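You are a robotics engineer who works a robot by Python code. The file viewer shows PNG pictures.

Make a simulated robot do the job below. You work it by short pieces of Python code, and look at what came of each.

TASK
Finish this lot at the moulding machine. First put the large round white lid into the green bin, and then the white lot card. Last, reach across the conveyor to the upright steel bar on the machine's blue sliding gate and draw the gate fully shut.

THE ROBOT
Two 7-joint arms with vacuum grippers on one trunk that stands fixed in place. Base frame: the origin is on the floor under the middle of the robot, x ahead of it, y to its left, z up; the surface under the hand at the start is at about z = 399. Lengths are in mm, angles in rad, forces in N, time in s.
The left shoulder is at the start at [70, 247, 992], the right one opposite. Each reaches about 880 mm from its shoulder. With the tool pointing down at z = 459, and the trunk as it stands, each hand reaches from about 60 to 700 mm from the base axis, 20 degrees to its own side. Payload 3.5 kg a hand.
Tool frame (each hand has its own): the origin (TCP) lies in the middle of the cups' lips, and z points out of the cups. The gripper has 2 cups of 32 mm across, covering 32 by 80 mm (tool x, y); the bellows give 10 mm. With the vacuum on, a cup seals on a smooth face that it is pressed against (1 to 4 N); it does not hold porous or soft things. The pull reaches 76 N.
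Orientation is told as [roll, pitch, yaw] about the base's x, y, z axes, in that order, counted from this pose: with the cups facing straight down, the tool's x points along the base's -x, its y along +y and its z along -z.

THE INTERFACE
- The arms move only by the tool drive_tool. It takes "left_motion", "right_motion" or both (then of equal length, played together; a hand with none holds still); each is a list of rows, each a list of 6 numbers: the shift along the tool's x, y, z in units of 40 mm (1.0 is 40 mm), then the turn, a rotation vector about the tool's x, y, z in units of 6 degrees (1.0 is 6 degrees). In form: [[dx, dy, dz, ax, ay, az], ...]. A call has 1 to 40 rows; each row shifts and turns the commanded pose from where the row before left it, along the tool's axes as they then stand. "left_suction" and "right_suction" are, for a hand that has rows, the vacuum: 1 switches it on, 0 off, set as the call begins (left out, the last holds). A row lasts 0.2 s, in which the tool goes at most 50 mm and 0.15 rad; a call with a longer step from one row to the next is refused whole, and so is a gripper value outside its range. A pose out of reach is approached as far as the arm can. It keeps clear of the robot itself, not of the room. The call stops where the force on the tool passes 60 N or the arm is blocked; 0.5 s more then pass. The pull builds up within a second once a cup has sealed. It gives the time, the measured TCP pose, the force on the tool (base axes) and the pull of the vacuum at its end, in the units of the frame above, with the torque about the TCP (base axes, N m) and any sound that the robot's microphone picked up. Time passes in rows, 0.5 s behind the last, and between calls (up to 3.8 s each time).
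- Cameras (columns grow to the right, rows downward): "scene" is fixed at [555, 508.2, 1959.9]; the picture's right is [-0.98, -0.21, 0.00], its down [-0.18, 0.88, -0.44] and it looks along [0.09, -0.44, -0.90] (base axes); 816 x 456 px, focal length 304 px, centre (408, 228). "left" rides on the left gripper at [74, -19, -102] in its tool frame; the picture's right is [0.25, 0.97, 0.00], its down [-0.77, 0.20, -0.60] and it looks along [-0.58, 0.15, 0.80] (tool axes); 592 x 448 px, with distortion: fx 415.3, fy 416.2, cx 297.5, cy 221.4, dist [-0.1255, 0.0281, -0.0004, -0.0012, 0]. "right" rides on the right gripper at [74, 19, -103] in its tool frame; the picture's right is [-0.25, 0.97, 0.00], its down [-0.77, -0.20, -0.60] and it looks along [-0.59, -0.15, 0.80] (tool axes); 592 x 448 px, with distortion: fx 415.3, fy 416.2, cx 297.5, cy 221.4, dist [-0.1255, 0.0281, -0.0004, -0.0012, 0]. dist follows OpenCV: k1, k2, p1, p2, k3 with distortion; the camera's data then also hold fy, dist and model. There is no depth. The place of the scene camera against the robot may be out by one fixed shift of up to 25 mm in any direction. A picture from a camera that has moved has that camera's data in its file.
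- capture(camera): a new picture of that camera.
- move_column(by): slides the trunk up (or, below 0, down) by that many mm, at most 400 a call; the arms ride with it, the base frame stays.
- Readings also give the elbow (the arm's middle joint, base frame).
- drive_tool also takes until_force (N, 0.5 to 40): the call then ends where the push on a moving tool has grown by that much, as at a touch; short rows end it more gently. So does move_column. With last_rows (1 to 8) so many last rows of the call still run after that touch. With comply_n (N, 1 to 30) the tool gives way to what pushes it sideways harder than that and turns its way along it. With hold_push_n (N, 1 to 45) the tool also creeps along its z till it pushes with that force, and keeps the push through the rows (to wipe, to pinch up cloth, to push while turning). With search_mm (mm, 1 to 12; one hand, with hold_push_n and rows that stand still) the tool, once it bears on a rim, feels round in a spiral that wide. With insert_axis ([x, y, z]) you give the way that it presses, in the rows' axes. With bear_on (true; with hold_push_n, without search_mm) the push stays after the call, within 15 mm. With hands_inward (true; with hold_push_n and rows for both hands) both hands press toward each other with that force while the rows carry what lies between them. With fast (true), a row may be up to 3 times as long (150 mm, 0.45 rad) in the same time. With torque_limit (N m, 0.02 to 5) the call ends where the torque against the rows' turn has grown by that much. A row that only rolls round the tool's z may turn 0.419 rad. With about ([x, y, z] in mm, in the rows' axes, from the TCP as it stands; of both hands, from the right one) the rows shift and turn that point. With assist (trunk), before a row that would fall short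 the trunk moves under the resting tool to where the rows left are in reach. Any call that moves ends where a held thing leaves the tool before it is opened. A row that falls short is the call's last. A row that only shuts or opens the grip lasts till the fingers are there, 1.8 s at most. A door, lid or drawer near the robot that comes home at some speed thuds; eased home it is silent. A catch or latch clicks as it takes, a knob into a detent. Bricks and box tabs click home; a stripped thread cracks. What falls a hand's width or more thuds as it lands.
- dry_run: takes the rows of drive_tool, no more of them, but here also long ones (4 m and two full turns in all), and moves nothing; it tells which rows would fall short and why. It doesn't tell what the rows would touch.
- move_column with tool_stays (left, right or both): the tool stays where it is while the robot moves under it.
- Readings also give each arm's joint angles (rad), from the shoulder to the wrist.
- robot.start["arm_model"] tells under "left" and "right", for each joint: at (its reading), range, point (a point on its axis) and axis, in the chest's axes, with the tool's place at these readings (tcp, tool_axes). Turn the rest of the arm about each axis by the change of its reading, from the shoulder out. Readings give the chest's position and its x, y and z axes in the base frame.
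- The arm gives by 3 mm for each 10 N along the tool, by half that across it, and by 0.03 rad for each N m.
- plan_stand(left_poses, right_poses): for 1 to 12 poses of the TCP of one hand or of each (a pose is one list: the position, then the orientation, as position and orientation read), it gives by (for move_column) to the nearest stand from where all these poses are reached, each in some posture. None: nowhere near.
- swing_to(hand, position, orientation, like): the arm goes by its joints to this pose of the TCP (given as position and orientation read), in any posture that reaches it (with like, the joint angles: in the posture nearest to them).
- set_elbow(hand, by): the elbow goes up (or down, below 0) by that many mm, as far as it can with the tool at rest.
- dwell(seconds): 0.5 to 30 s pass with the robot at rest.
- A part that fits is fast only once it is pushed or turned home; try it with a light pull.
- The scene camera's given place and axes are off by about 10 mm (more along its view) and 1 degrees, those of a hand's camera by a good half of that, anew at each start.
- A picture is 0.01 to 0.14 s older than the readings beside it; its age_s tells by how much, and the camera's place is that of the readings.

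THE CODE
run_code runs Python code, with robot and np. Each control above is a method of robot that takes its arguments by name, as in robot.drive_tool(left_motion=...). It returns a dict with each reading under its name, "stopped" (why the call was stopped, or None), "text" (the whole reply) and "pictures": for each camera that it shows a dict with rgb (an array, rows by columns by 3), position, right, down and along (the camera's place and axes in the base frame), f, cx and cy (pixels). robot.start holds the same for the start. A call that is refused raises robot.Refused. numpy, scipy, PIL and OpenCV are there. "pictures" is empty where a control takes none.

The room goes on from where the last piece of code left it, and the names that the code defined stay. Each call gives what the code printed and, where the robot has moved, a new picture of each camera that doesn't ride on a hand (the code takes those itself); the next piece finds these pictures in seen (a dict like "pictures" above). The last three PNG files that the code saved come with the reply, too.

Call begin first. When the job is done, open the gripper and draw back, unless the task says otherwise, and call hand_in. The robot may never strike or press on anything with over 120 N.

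Request:
begin()

```text
The code runs in /workdir/runs/start0.
time_s: 0.0
left_position: [375.3, 459.7, 1118.1]
left_orientation: [-0.001, -0.001, -0.001]
left_contact_force: [-0.2, 0.2, -0.8]
left_moment: [0.01, 0.03, -0.02]
left_pull: 0.0
left_joint angles: [2.96, -0.086, -0.958, 1.707, -0.867, -1.311, -0.098]
left_elbow: [150.0, 240.3, 1342.8]
right_position: [457.8, 23.4, 1191.9]
right_orientation: [0.0, 0.002, 0.001]
right_contact_force: [-0.6, -0.4, -0.3]
right_moment: [0.02, -0.04, 0.02]
right_pull: 0.0
right_joint angles: [2.882, -0.283, 0.585, 1.086, 0.653, -1.71, -0.01]
right_elbow: [184.3, -129.9, 1311.7]
trunk travel left (down, up): [-488.0, 352.0]
chest position: [-0.3, 0.1, 993.4]
chest axes: [[1.0, 0.0, -0.0001], [0.0, 1.0, -0.0002], [0.0001, 0.0002, 1.0]]
at 0 s; pictures: scene
```

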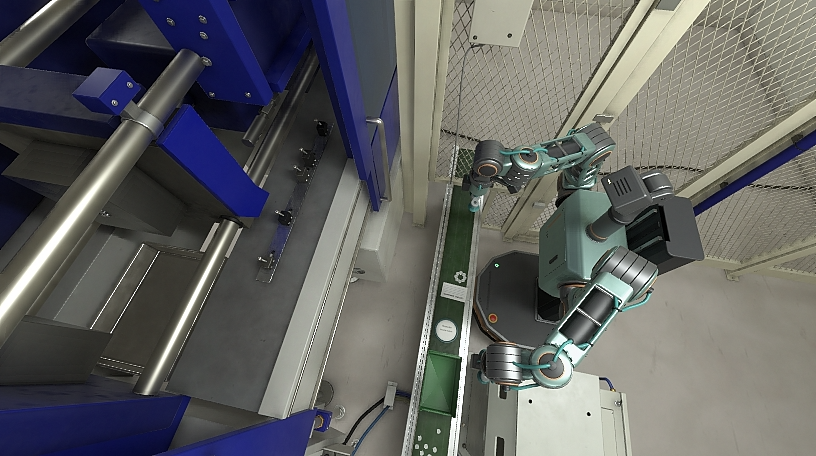

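```python
from PIL import Image
import cv2, json
print(robot.start.keys())
print(robot.start['arm_model'])
def save(p,name,scale=1,crop=None):
    im=Image.fromarray(np.asarray(p['rgb']).astype(np.uint8))
    if crop: im=im.crop(crop)
    if scale!=1: im=im.resize((int(im.width*scale),int(im.height*scale)),Image.LANCZOS)
    im.save(name)
sc=robot.start['pictures']['scene']
print({k:v for k,v in sc.items() if k!='rgb'})
save(sc,'s.png',3,(300,60,600,456))
L=robot.capture(camera='left'); R=robot.capture(camera='right')
print(L['text'])
L=L['pictures']['left'];R=R['pictures']['right']
print({k:v for k,v in L.items() if k!='rgb'})
save(L,'l.png',2);save(R,'r.png',2)
```

```text
dict_keys(['stopped', 'text', 'time_s', 'left_position', 'left_orientation', 'left_contact_force', 'left_moment', 'left_pull', 'left_joint angles', 'left_elbow', 'right_position', 'right_orientation', 'right_contact_force', 'right_moment', 'right_pull', 'right_joint angles', 'right_elbow', 'trunk travel left (down, up)', 'chest position', 'chest axes', 'pictures', 'arm_model'])
{'left': {'at': [2.96008, -0.08622, -0.95801, 1.70658, -0.86656, -1.31004, -0.09704], 'range': [[-1.15192, 2.96706], [-0.40143, 2.56563], [-2.56563, 2.56563], [0.03491, 2.51327], [-1.46608, 1.46608], [-2.00713, 2.00713], [-3.00197, 3.00197]], 'point': [[69.9, 174.0, 0.1], [69.9, 246.6, 0.1], [89.2, 237.3, 105.1], [152.1, 241.1, 349.1], [300.6, 451.6, 336.5], [375.3, 458.9, 316.4], [375.3, 458.9, 261.4]], 'axis': [[0.0, -1.0, -0.0002], [-0.9836, 0.0, 0.1805], [-0.1798, 0.0862, -0.9799], [-0.7957, 0.573, 0.1964], [0.2564, 0.0248, 0.9662], [0.0969, -0.9953, -0.0001], [-0.0001, -0.0002, 1.0]], 'slides': [False, False, False, False, False, False, False], 'tcp': [375.3, 458.9, 126.4], 'tool_axes': [[-1.0, 0.0, -0.0001], [0.0, 1.0,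 0.0002], [0.0001, 0.0002, -1.0]]}, 'right': {'at': [2.88084, -0.28344, 0.58434, 1.08612, 0.65293, -1.71007, -0.01047], 'range': [[-1.15192, 2.96706], [-0.40143, 2.56563], [-2.56563, 2.56563], [0.03491, 2.51327], [-1.46608, 1.46608], [-2.00713, 2.00713], [-3.00197, 3.00197]], 'point': [[69.9, -174.4, 0.1], [69.9, -246.9, 0.0], [96.4, -216.9, 99.5], [182.1, -130.6, 320.2], [380.9, 22.8, 379.2], [457.8, 22.0, 389.9], [457.8, 22.0, 334.9]], 'axis': [[0.0, -1.0, -0.0002], [0.9662, 0.0, -0.2577], [0.2474, 0.2795, 0.9277], [-0.5931, 0.8008, -0.0831], [0.138, -0.0005, -0.9904], [-0.0107, -0.9999, -0.001], [-0.0007, 0.001, -1.0]], 'slides': [False, False, False, False, False, False, False], 'tcp': [457.7, 22.2, 199.9], 'tool_axes': [[-1.0, 0.0002, 0.0007], [0.0002, 1.0, 0.001], [-0.0007, 0.001, -1.0]]}}
{'position': array([ 555. ,  508.2, 1959.9]), 'right': array([-0.9787, -0.2052,  0.    ]), 'down': array([-0.1838,  0.8766, -0.4448]), 'along': array([ 0.0913, -0.4353, -0.8956]), 'f': 304.1, 'cx': 408.0, 'cy': 228.0, 'age_s': 0.053}
taken
{'position': array([ 302.5,  440.3, 1219.4]), 'right': array([-2.534e-01,  9.674e-01,  6.000e-04]), 'down': array([0.7706, 0.2015, 0.6046]), 'along': array([ 0.5848,  0.1537, -0.7965]), 'f': 415.3, 'cx': 297.5, 'cy': 221.4, 'fy': 416.2, 'dist': array([-0.1255,  0.0281, -0.0004, -0.0012,  0.    ]), 'model': 'radial', 'age_s': 0.023}
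at 0 s; pictures: s.png, l.png, r.png
```

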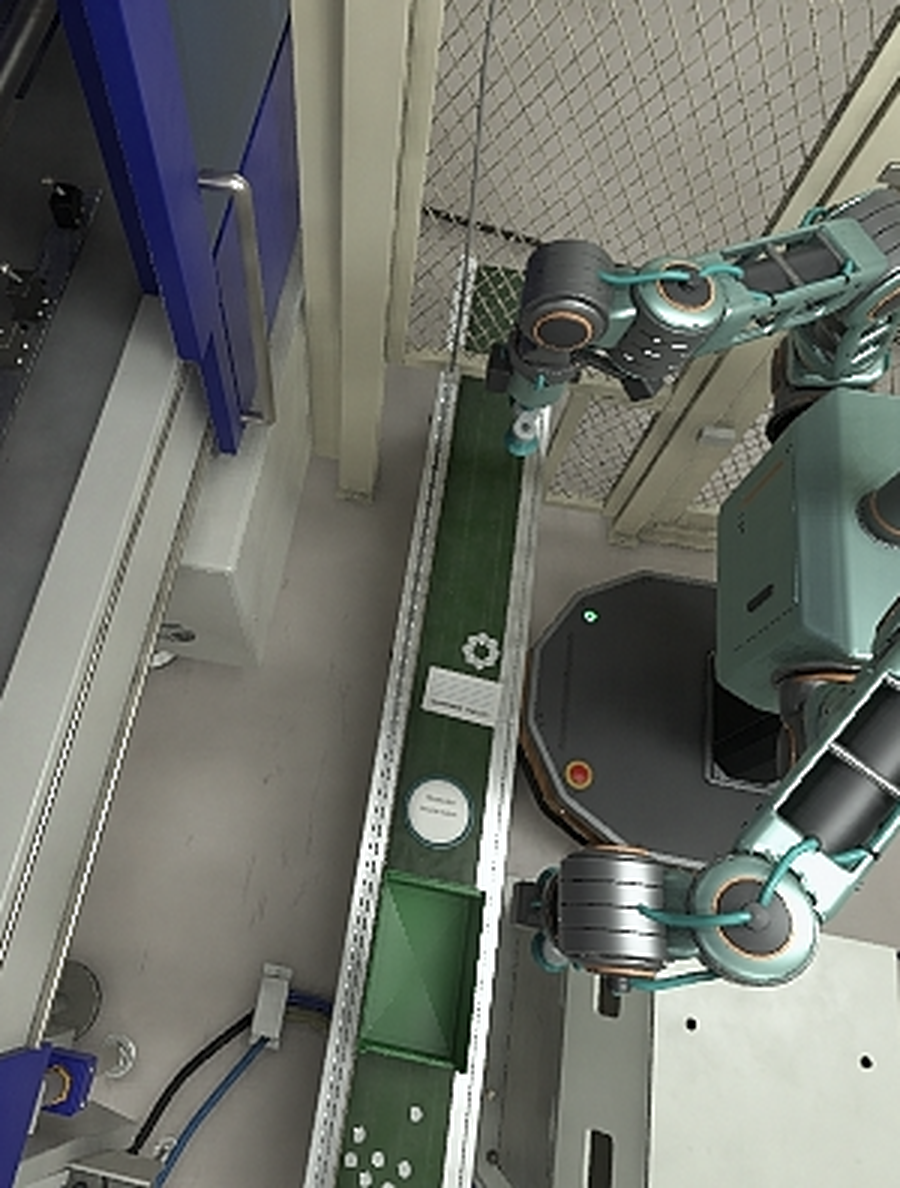

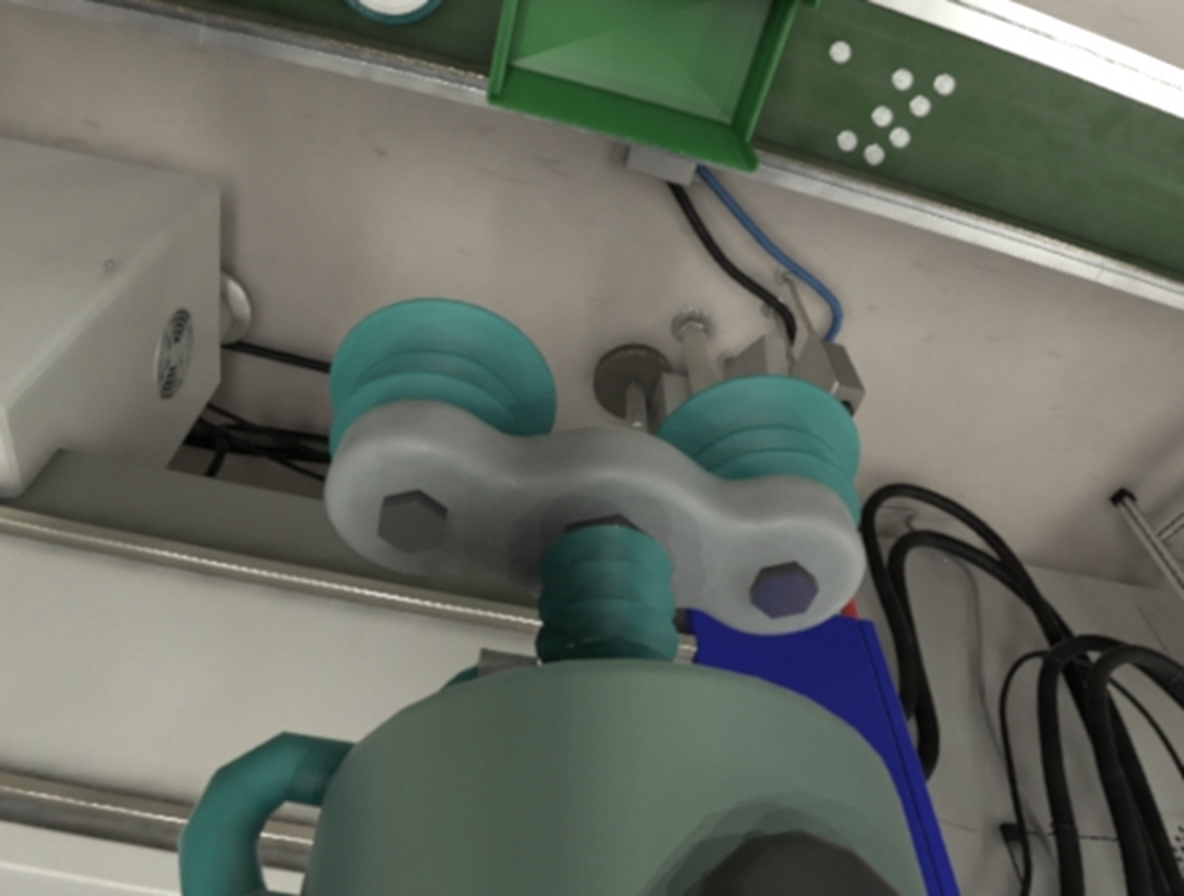

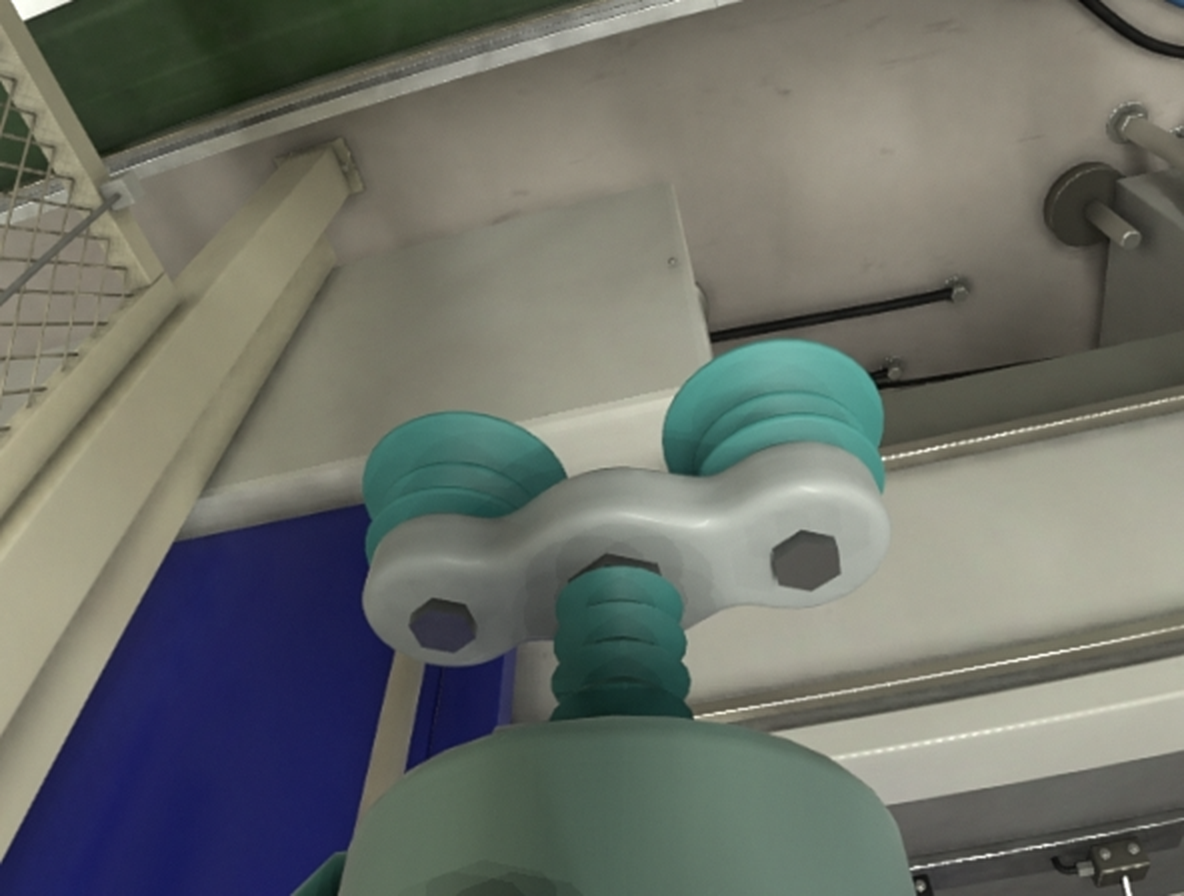

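```python
from scipy.spatial.transform import Rotation as Rot
np.set_printoptions(precision=1,suppress=True,linewidth=160)
R0=np.diag([-1.,1,-1])
def ori2R(o): return Rot.from_euler('xyz',o).as_matrix()@R0
def R2ori(R): return Rot.from_matrix(R@R0.T).as_euler('xyz')
def ray(p,u,v):
    if 'dist' in p and p.get('dist') is not None:
        K=np.array([[p['f'],0,p['cx']],[0,p['fy'],p['cy']],[0,0,1]])
        xy=cv2.undistortPointsIter(np.array([[[u,v]]],float),K,np.array(p['dist']),None,None,(3,100,1e-9))[0,0]
    else: xy=[(u-p['cx'])/p['f'],(v-p['cy'])/p['f']]
    d=np.array(p['right'])*xy[0]+np.array(p['down'])*xy[1]+np.array(p['along'])
    return np.array(p['position'],float),d/np.linalg.norm(d)
def onplane(p,u,v,val,ax=2):
    o,d=ray(p,u,v); return o+d*(val-o[ax])/d[ax]
def proj(p,P):
    q=np.array(P,float)-p['position']; x,y,z=q@p['right'],q@p['down'],q@p['along']
    x/=z;y/=z
    if 'dist' in p:
        k1,k2,p1,p2,k3=p['dist'];r2=x*x+y*y;s=1+k1*r2+k2*r2*r2
        x,y=x*s+2*p1*x*y+p2*(r2+2*x*x),y*s+p1*(r2+2*y*y)+2*p2*x*y
    return np.array([p['cx']+p['f']*x,p['cy']+p.get('fy',p['f'])*y])
def tri(*obs):
    A=np.zeros((3,3));b=np.zeros(3);rs=[]
    for p,u,v in obs:
        o,d=ray(p,u,v);M=np.eye(3)-np.outer(d,d);A+=M;b+=M@o;rs.append((o,M))
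    X=np.linalg.solve(A,b)
    return X,np.array([np.linalg.norm(M@(X-o)) for o,M in rs])
for n,(u,v) in dict(lid=(438,811),card=(463,695),gear=(481,650),bin_a=(387,872),bin_b=(485,893),bin_c=(360,1047),bin_d=(465,1070)).items():
    print(n,[onplane(sc,300+u/3,60+v/3,z) for z in (399,450,500)])
print(tri((sc,300+387/3,60+872/3),(L,490/2,100/2)))
print(tri((sc,300+360/3,60+1047/3),(L,757/2,168/2)))
print(tri((sc,300+415/3,60+1113/3),(L,840/2,52/2)))
for x in (750,800,850,900):
    print(x,onplane(sc,300+240/3,60+182/3,x,0),onplane(sc,300+270/3,60+418/3,x,0))
save(sc,'s.png',4,(280,0,480,240))
save(sc,'s2.png',4,(160,280,460,456))
```

```text
lid [array([416.4, 260.4, 399. ]), array([420.9, 268.5, 450. ]), array([425.3, 276.4, 500. ])]
card [array([403. ,  61.4, 399. ]), array([407.9,  76. , 450. ]), array([412.8,  90.3, 500. ])]
gear [array([383. , -25.1, 399. ]), array([388.6,  -7.7, 450. ]), array([394.1,   9.4, 500. ])]
bin_a [array([481.8, 369. , 399. ]), array([484.2, 373.5, 450. ]), array([486.5, 378. , 500. ])]
bin_b [array([325.2, 367.6, 399. ]), array([332.7, 372.2, 450. ]), array([340.1, 376.7, 500. ])]
bin_c [array([478.7, 613.6, 399. ]), array([481.2, 610.2, 450. ]), array([483.6, 606.8, 500. ])]
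bin_d [array([323.2, 610.6, 399. ]), array([330.8, 607.2, 450. ]), array([338.2, 603.9, 500. ])]
(array([488.1, 394.1, 558.3]), array([10.9, 10.9]))
(array([482.5, 609.2, 583.5]), array([9.5, 9.5]))
(array([392.7, 671.1, 492.7]), array([5.1, 5.1]))
750 [ 750.   -66.5 1375.1] [750.  -84.  960.4]
800 [ 800.  -213.8 1225.2] [ 800.  -235.8  704.2]
850 [ 850.  -361.2 1075.2] [ 850.  -387.6  447.9]
900 [ 900.  -508.5  925.3] [ 900.  -539.5  191.6]
at 0 s; pictures: s.png, s2.png
```

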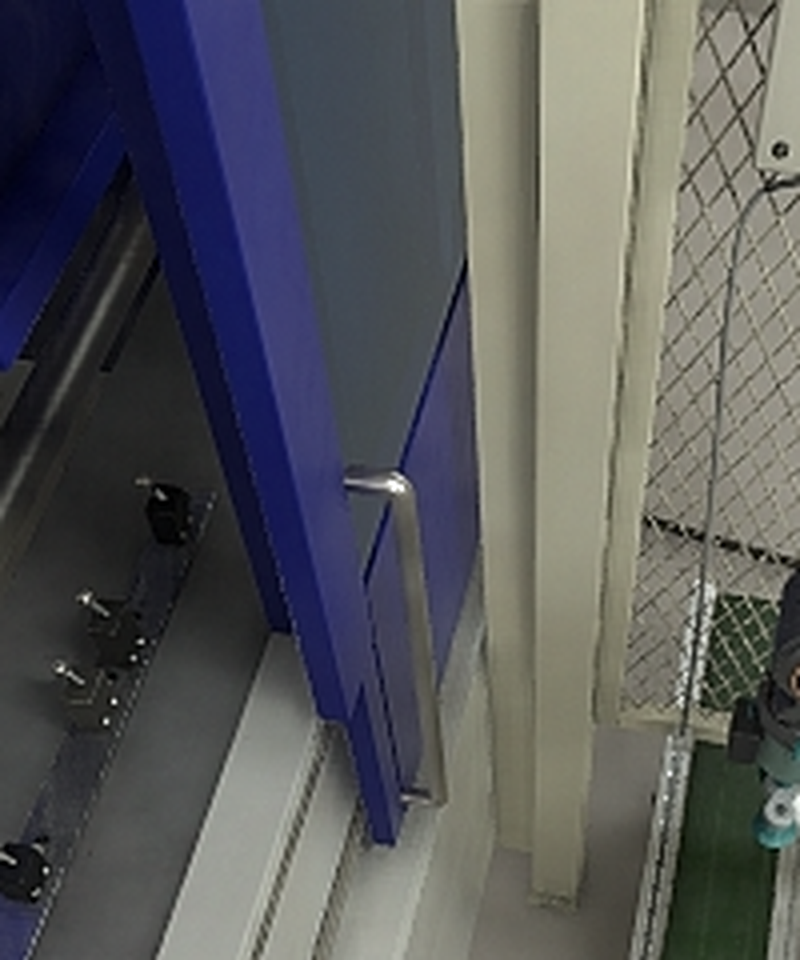

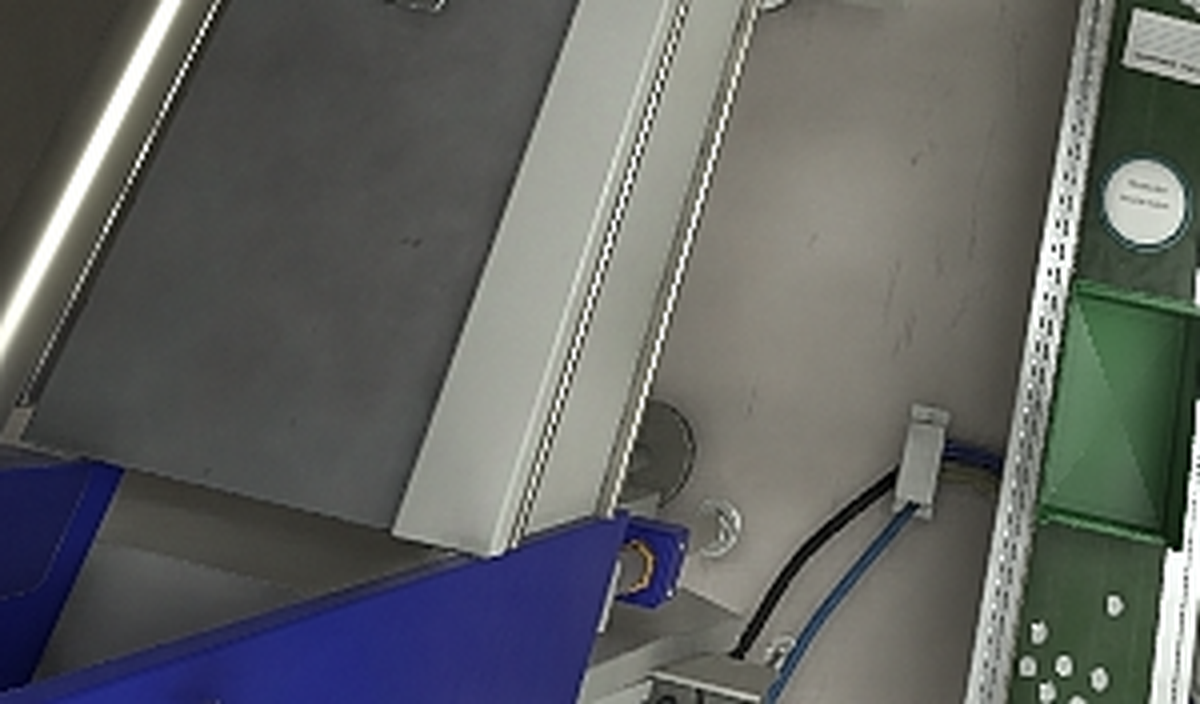

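```python
S=dict(robot.start)
def upd(r):
    global S
    S={**S,**{k:v for k,v in r.items() if k!='pictures'}}
    return r
def pose(h): return np.array(S[h+'_position'],float),ori2R(S[h+'_orientation'])
def rows_to(P0,Ra,P1,Rb,step=30,astep=0.1,n=None):
    rv=Rot.from_matrix(Ra.T@Rb).as_rotvec()
    if n is None: n=int(max(1,np.ceil(np.linalg.norm(P1-P0)/step),np.ceil(np.linalg.norm(rv)/astep)))
    rows=[];R=Ra.copy();dR=Rot.from_rotvec(rv/n).as_matrix()
    for i in range(n):
        d=R.T@((P1-P0)/n)
        rows.append(list(map(float,d/40))+list(map(float,rv/n/np.radians(6))))
        R=R@dR
    return rows
def brief(r,h):
    print(h,'t',r.get('time_s'),'stop',r.get('stopped'),'P',r[h+'_position'],'O',r[h+'_orientation'],'F',r[h+'_contact_force'],'M',r[h+'_moment'],'pull',r[h+'_pull'],'elb',r[h+'_elbow'],'chest',r['chest position'][2], 'q',r[h+'_joint angles'])
    for l in r['text'].split('\n'):
        if not any(l.startswith(k) for k in ('left_','right_','time_s','trunk travel','chest ')): print('   >',l)
def mk(h,P=None,o=None,R=None,d=None,step=30,astep=0.1,n=None):
    P0,Ra=pose(h)
    P1=P0+np.array(d,float) if d is not None else (P0 if P is None else np.array(P,float))
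    Rb=R if R is not None else (Ra if o is None else ori2R(o))
    return rows_to(P0,Ra,P1,Rb,step,astep,n)
def go(h,P=None,o=None,R=None,d=None,step=30,astep=0.1,n=None,suction=None,**kw):
    rows=mk(h,P,o,R,d,step,astep,n)
    assert len(rows)<=40,len(rows)
    a={h+'_motion':rows}
    if suction is not None:a[h+'_suction']=suction
    r=upd(robot.drive_tool(**a,**kw));brief(r,h);return r
def dry(h,P=None,o=None,R=None,d=None,step=30,astep=0.1,n=None):
    r=robot.dry_run(**{h+'_motion':mk(h,P,o,R,d,step,astep,n)});print(r['text']);return r
def cap(c,name=None,scale=2):
    p=robot.capture(camera=c)['pictures'][c]
    if name: save(p,name,scale)
    return p
dry('left',[375,400,1050],[0,0.5,0])
```

```text
every row is in reach
at 0 s; pictures: scene
```

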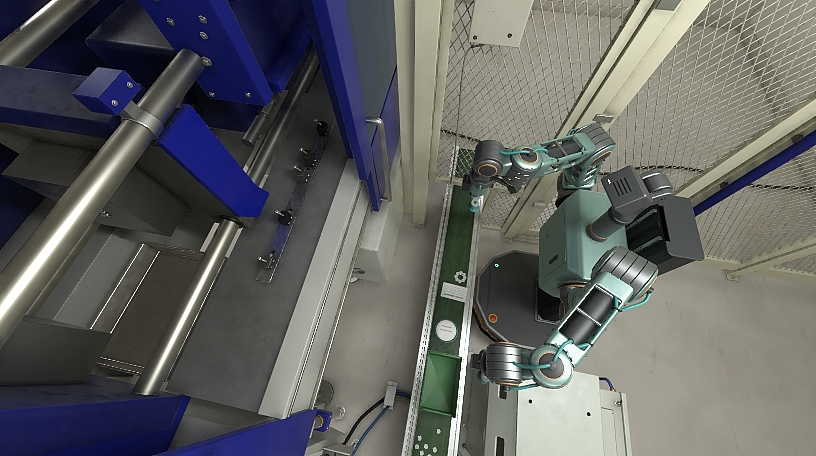

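```python
go('left',[420,380,1000],[0,0.3,0])
L1=cap('left','l.png')
```

```text
left t 1.6 stop None P [417.1, 380.2, 999.6] O [0.002, 0.304, -0.002] F [0.5, 0.3, -0.1] M [0.01, 0.0, 0.01] pull 0.0 elb [240.9, 201.9, 1303.5] chest 993.4 q [2.704, -0.175, -0.747, 1.808, -0.798, -1.264, 0.037]
   > left joints allow a turn about the tool's z of: [3.316, -4.014]
at 2 s; pictures: scene, l.png
```

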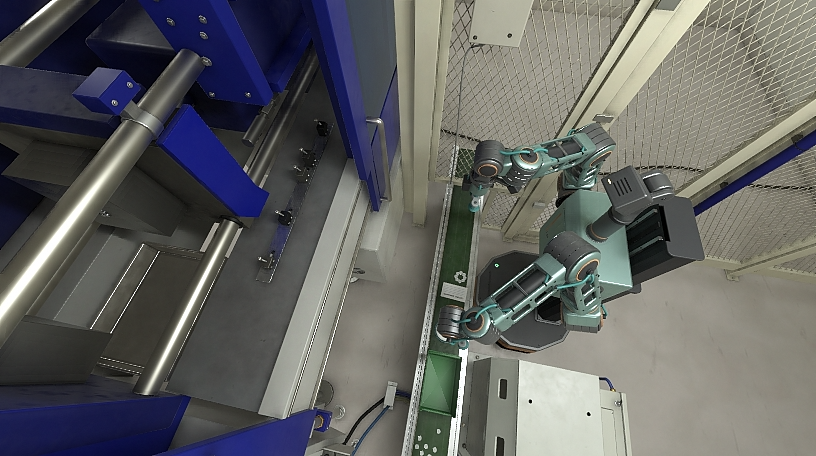

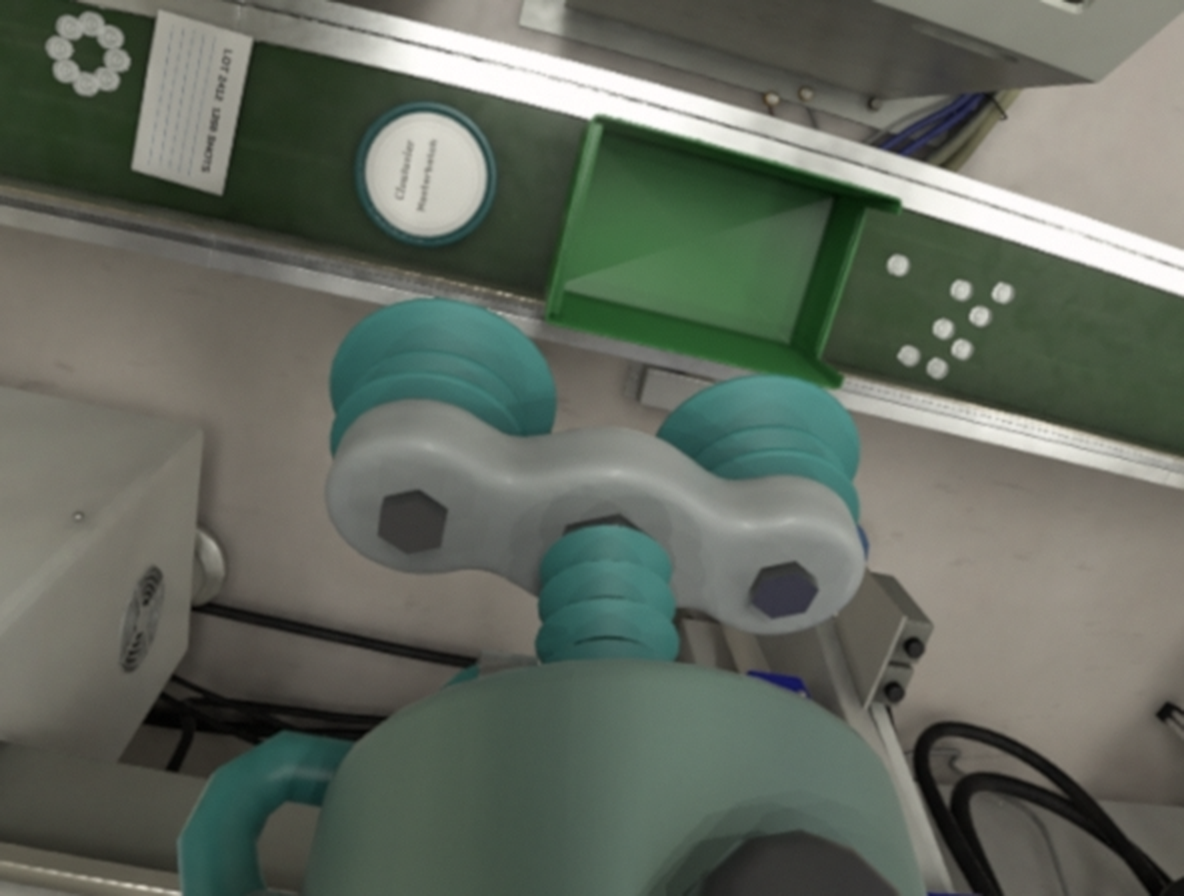

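```python
go('left',[420,200,760],[0,0.3,0])
L2=cap('left','l.png')
```

```text
left t 4.2 stop None P [424.8, 199.8, 759.8] O [0.001, 0.306, -0.001] F [0.4, -0.3, 0.1] M [0.01, 0.02, 0.01] pull 0.1 elb [328.2, 178.4, 1234.2] chest 993.0 q [2.421, -0.199, -0.058, 2.03, -0.264, -0.681, 0.195]
   > left joints allow a turn about the tool's z of: [1.047, -2.967]
at 4 s; pictures: scene, l.png
```

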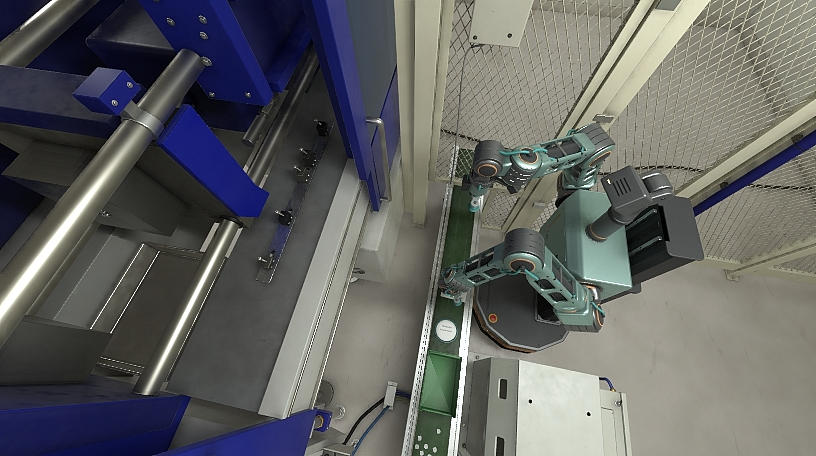

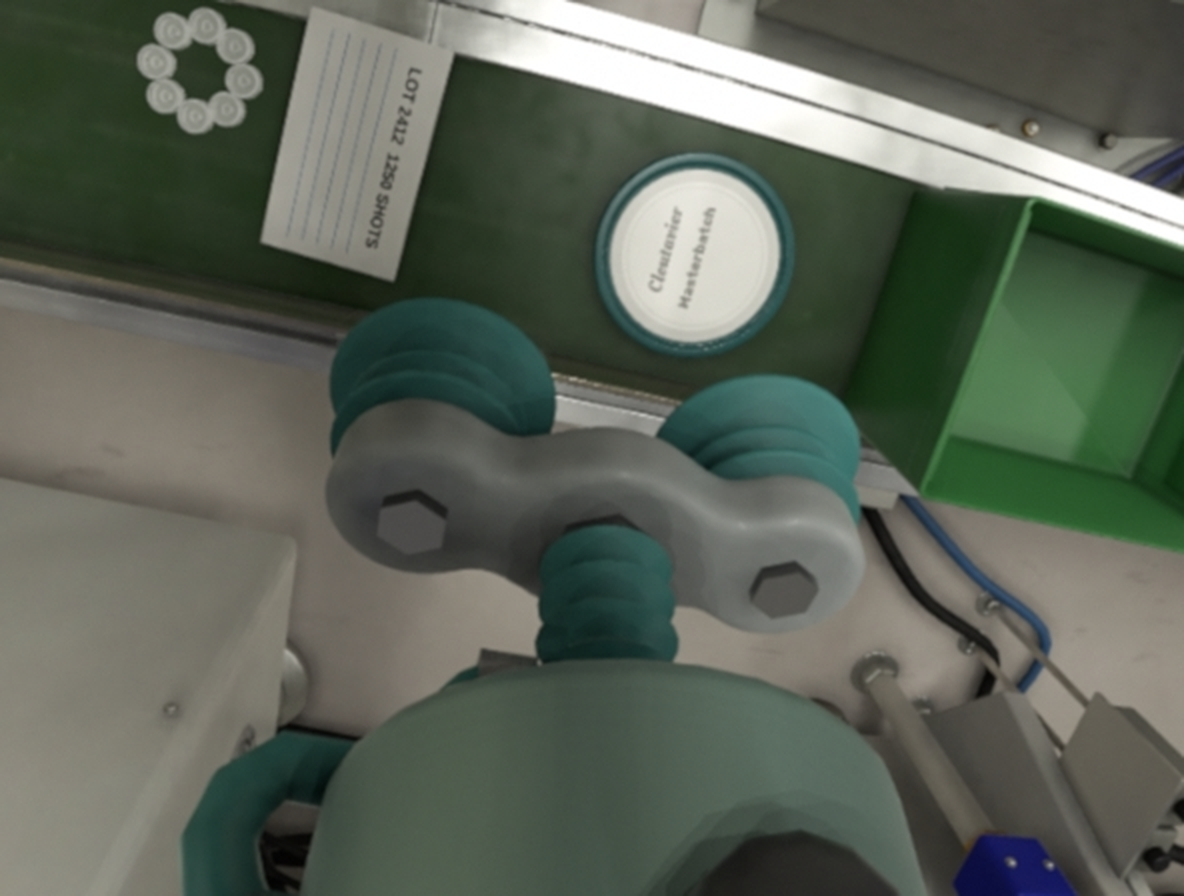

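```python
def T(a,b,pa=None,pb=None): return tri((pa or L1,a[0]/2,a[1]/2),(pb or L2,b[0]/2,b[1]/2))
print('lid',T((426,173),(695,255)))
for n,a,b in [('c1',(160,11),(312,7)),('c2',(253,36),(454,52)),('c3',(221,195),(394,281)),('c4',(133,169),(261,241)),('ring',(88,54),(199,71)),('binA',(597,118),(1030,200)),('binB',(548,319),(922,493)),('floor far',(790,340),(1131,476))]:
    print(n,T(a,b))
for z in (400,420):
  print('lid edges',[onplane(L2,u/2,v/2,z) for u,v in [(595,255),(795,255),(695,153),(695,357)]])
for z in (500,520,540):
  print('bin',[onplane(L1,u/2,v/2,z) for u,v in [(597,118),(548,319),(842,385),(900,205),(866,203),(820,360)]])
save(L2,'a.png',5,(270,50,592,290))
save(L1,'b.png',5,(255,40,470,210))
```

```text
lid (array([422.6, 284.8, 412.7]), array([0.4, 0.4]))
c1 (array([345.3,  58. , 412.5]), array([0.6, 0.6]))
c2 (array([349.7, 133.1, 413.8]), array([0.4, 0.4]))
c3 (array([475.6, 124.1, 412.3]), array([0.8, 0.8]))
c4 (array([470.7,  47.1, 405.5]), array([0.7, 0.7]))
ring (array([388.5,   5.9, 414.4]), array([0.4, 0.4]))
binA (array([352.3, 401.9, 524. ]), array([1., 1.]))
binB (array([495.4, 400.7, 528. ]), array([0.2, 0.2]))
floor far (array([488. , 623. , 411.5]), array([0.4, 0.4]))
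lid edges [array([436.9, 231.2, 400. ]), array([408.7, 345.6, 400. ]), array([368.4, 272. , 400. ]), array([481.6, 304.5, 400. ])]
lid edges [array([434.7, 229.1, 420. ]), array([407.7, 338.7, 420. ]), array([369.1, 268.2, 420. ]), array([477.5, 299.3, 420. ])]
bin [array([352.3, 403.7, 500. ]), array([501.2, 402.6, 500. ]), array([499.1, 644.2, 500. ]), array([353.6, 642.1, 500. ]), array([359.2, 615.2, 500. ]), array([483.7, 619.3, 500. ])]
bin [array([353.1, 402.3, 520. ]), array([497.2, 401.2, 520. ]), array([495.2, 635. , 520. ]), array([354.4, 633. , 520. ]), array([359.9, 607. , 520. ]), array([480.3, 610.9, 520. ])]
bin [array([354. , 400.9, 540. ]), array([493.2, 399.8, 540. ]), array([491.3, 625.8, 540. ]), array([355.2, 623.9, 540. ]), array([360.5, 598.7, 540. ]), array([476.9, 602.6, 540. ])]
at 4 s; pictures: a.png, b.png
```

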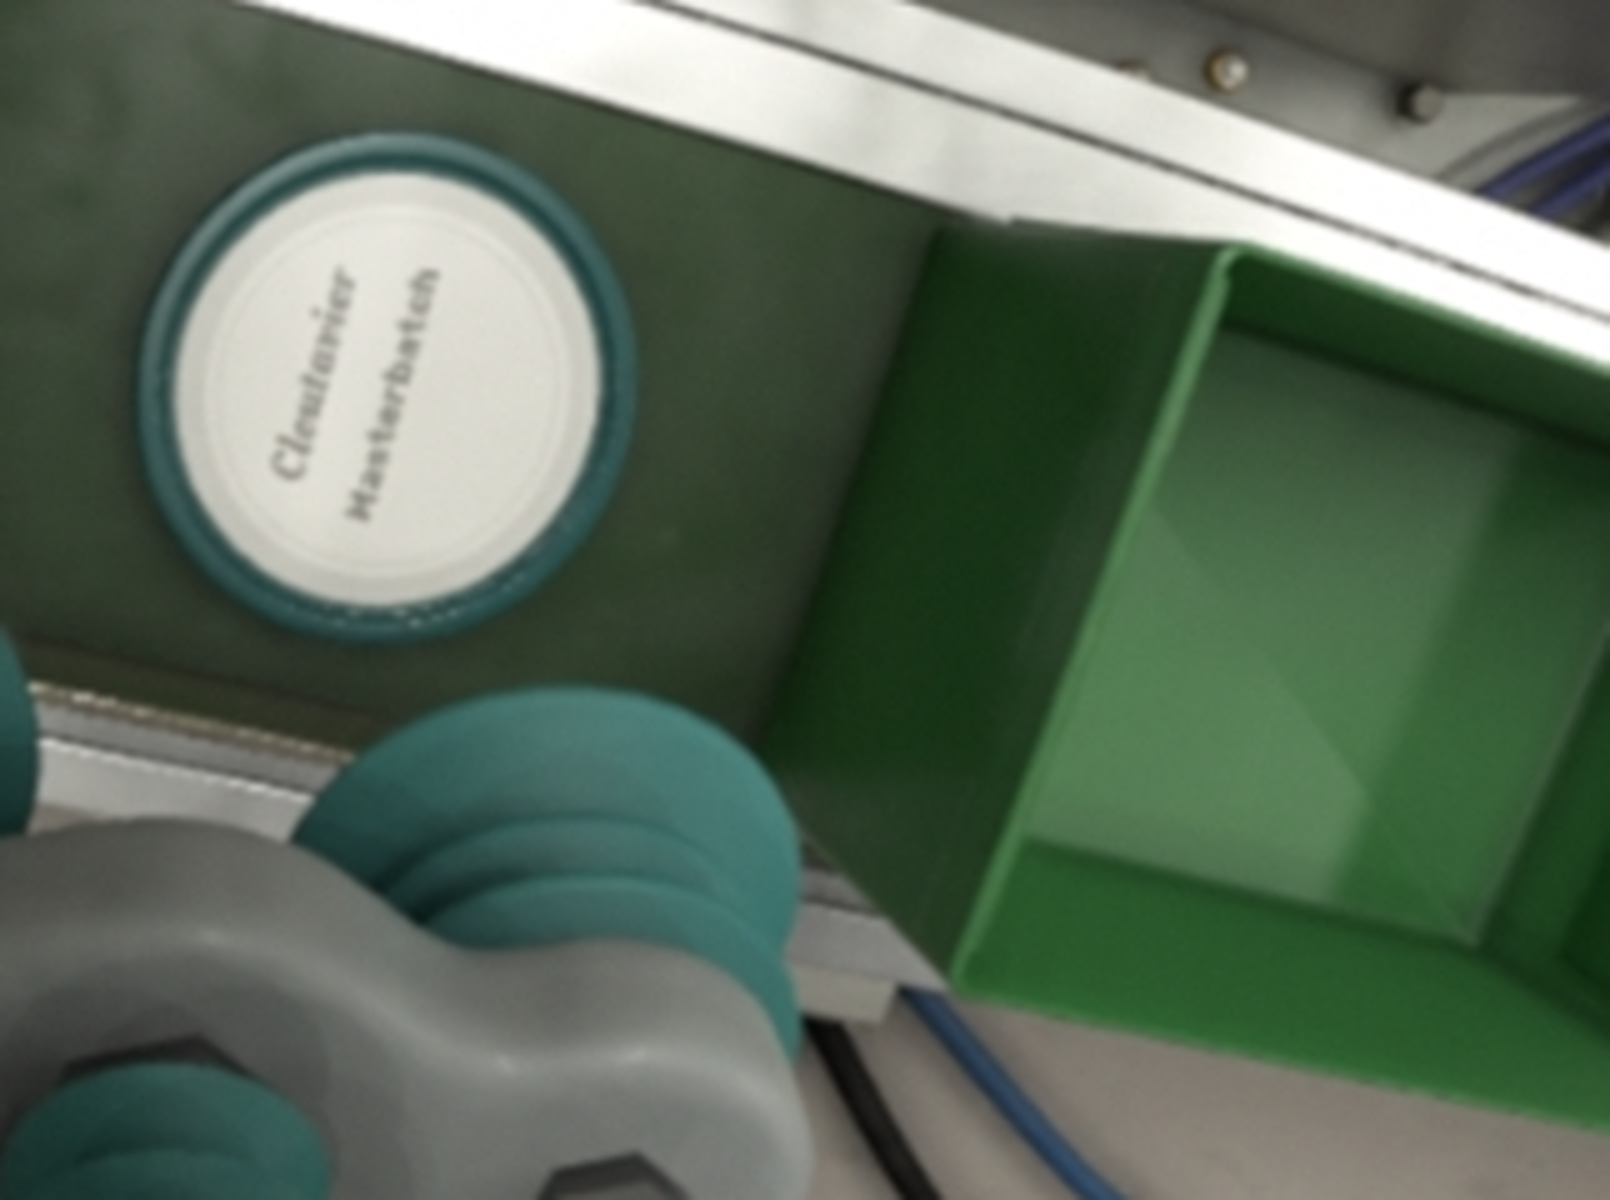

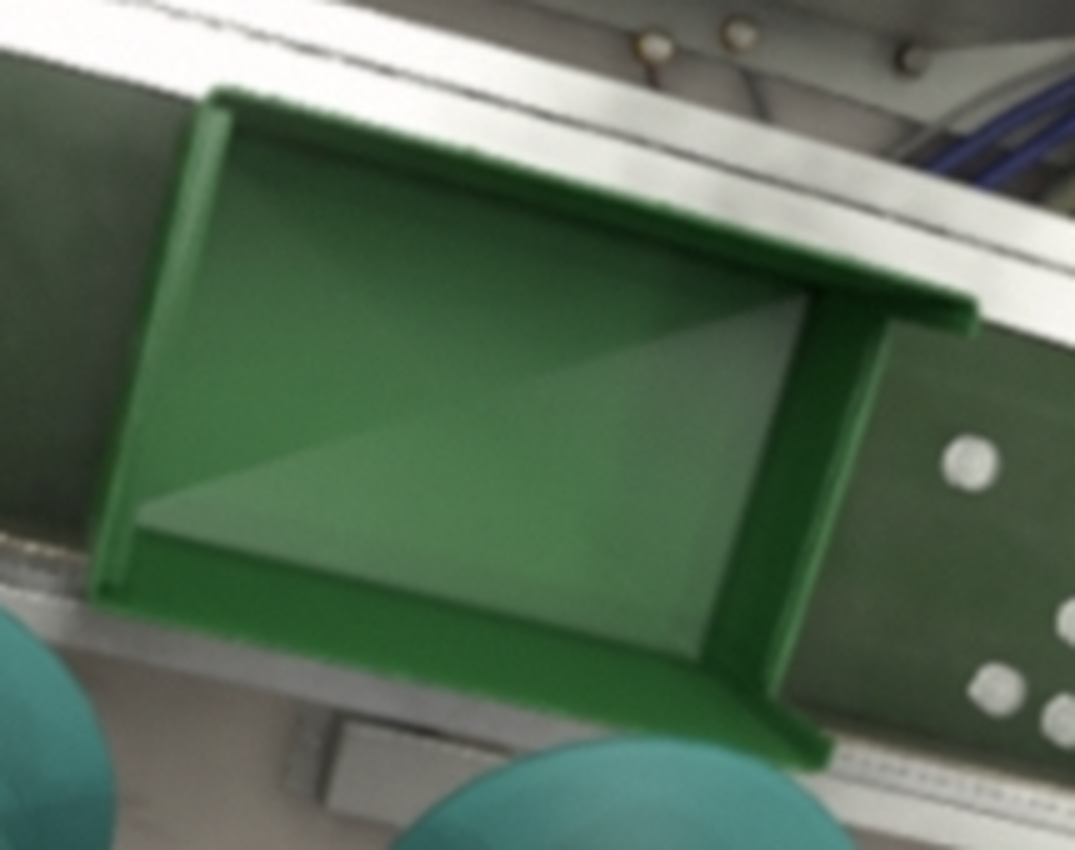

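```python
for n,(u,v),z in [('fence at belt',(450,180),450),('fence foot',(419,225),0),('fence foot2',(507,240),0),('cab',(490,358),600),('cab',(490,358),800),('cabfoot',(472,355),0)]:
    print(n,onplane(sc,u,v,z))
dry('left',[450,330,950],[-0.5,0,0])
dry('right',[450,20,1150],[0.9,0,0.3])
```

```text
fence at belt [ 527.8 -593.1  450. ]
fence foot [ 681.9 -484.4    0. ]
fence foot2 [  51.5 -495.2    0. ]
cab [240.4 363.  600. ]
cab [286.7 384.4 800. ]
cabfoot [208.  304.5   0. ]
every row is in reach
every row is in reach
at 4 s; pictures: scene
```

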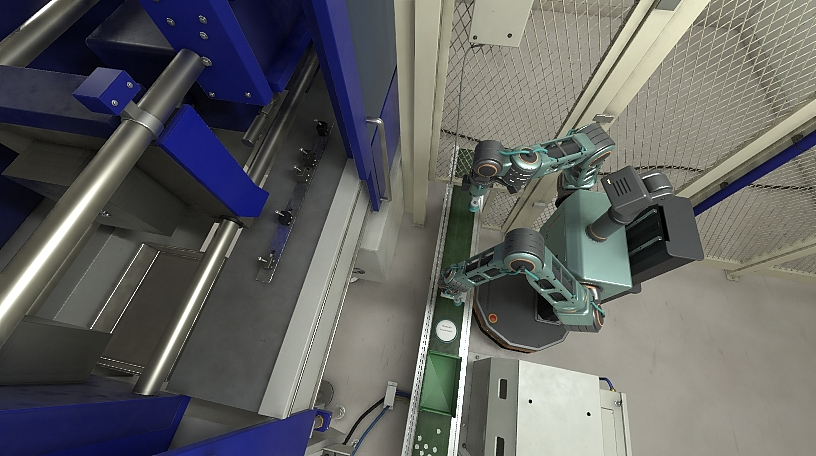

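```python
go('left',[450,330,900],[-0.5,0,0])
go('right',[430,20,1150],[0.9,0,0.3])
R1=cap('right','r.png')
L3=cap('left','l.png')
```

```text
left t 6.1 stop None P [448.0, 329.8, 900.4] O [-0.501, -0.013, 0.005] F [0.0, -0.2, -0.3] M [0.01, -0.01, -0.02] pull 0.0 elb [213.7, 371.0, 1294.4] chest 992.0 q [2.78, 0.319, -0.412, 2.011, -0.487, -0.843, -0.145]
   > left joints allow a turn about the tool's z of: [2.967, -3.491]
right t 8.6 stop None P [430.6, 20.8, 1152.1] O [0.899, 0.003, 0.296] F [-0.2, 0.4, 0.3] M [0.03, -0.02, 0.02] pull 0.1 elb [310.9, -396.2, 1206.8] chest 991.6 q [2.307, 0.524, 1.504, 1.66, 0.559, -1.009, 0.19]
   > right joints allow a turn about the tool's z of: [3.142, -4.014]
at 9 s; pictures: scene, r.png, l.png
```

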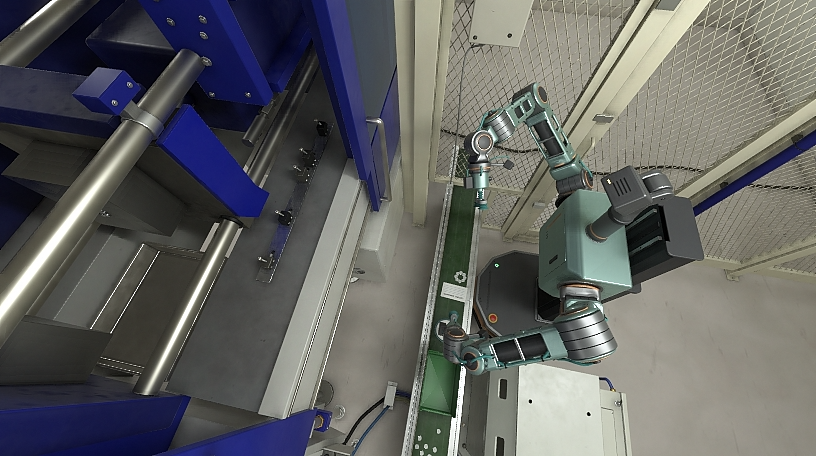

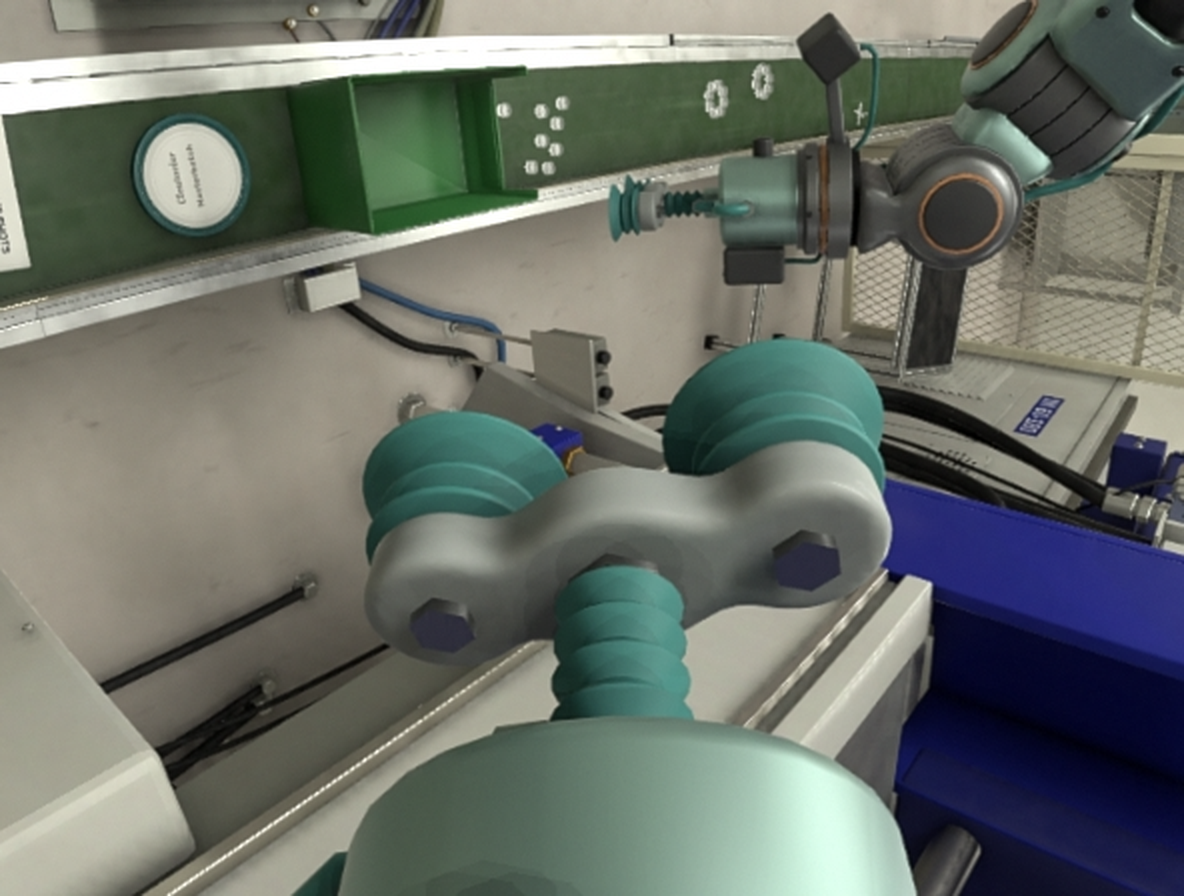

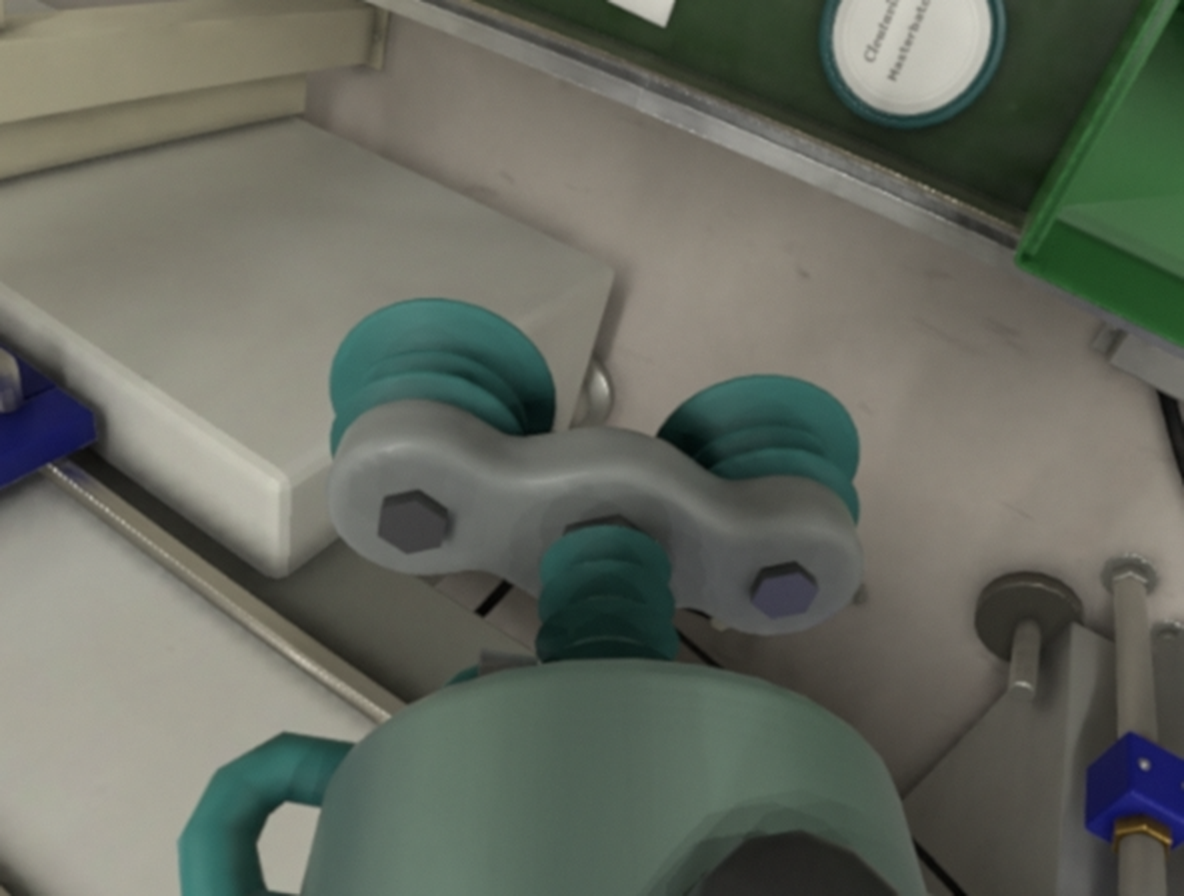

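```python
P,Rl=pose('left')
def intool(p,u,v,y=0):
    o,d=ray(p,u,v);o=Rl.T@(o-P);d=Rl.T@d
    return o+d*(y-o[1])/d[1]
for n,(u,v),y in [('cup',(612,212),24),('body0',(720,160),0),('body1',(724,245),0),('box',(725,282),0),('box2',(783,282),0),('cam lo',(797,45),-19),('cam out',(830,13),-19),('cam in',(828,85),-19),('cam hi',(862,50),-19),('flange',(830,143),0),('flange2',(830,258),0),('wrist',(965,268),0),('wrist',(965,150),0)]:
    print(n,intool(R1,u/2,v/2,y))
save(R1,'a.png',5,(290,0,530,150))
save(seen['scene'],'b.png',4,(400,0,700,260))
```

```text
cup [-11.9  24.    6.3]
body0 [ 18.9   0.  -65.1]
body1 [-31.1   0.  -66. ]
box [-53.8   0.  -66.1]
box2 [ -54.6    0.  -101.2]
cam lo [  78.9  -19.  -109.6]
cam out [  93.9  -19.  -126.9]
cam in [  57.6  -19.  -125.8]
cam hi [  74.5  -19.  -143.5]
flange [  25.7    0.  -128.1]
flange2 [ -40.6    0.  -129. ]
wrist [ -47.8    0.  -207.6]
wrist [  19.4    0.  -203.1]
at 9 s; pictures: a.png, b.png
```

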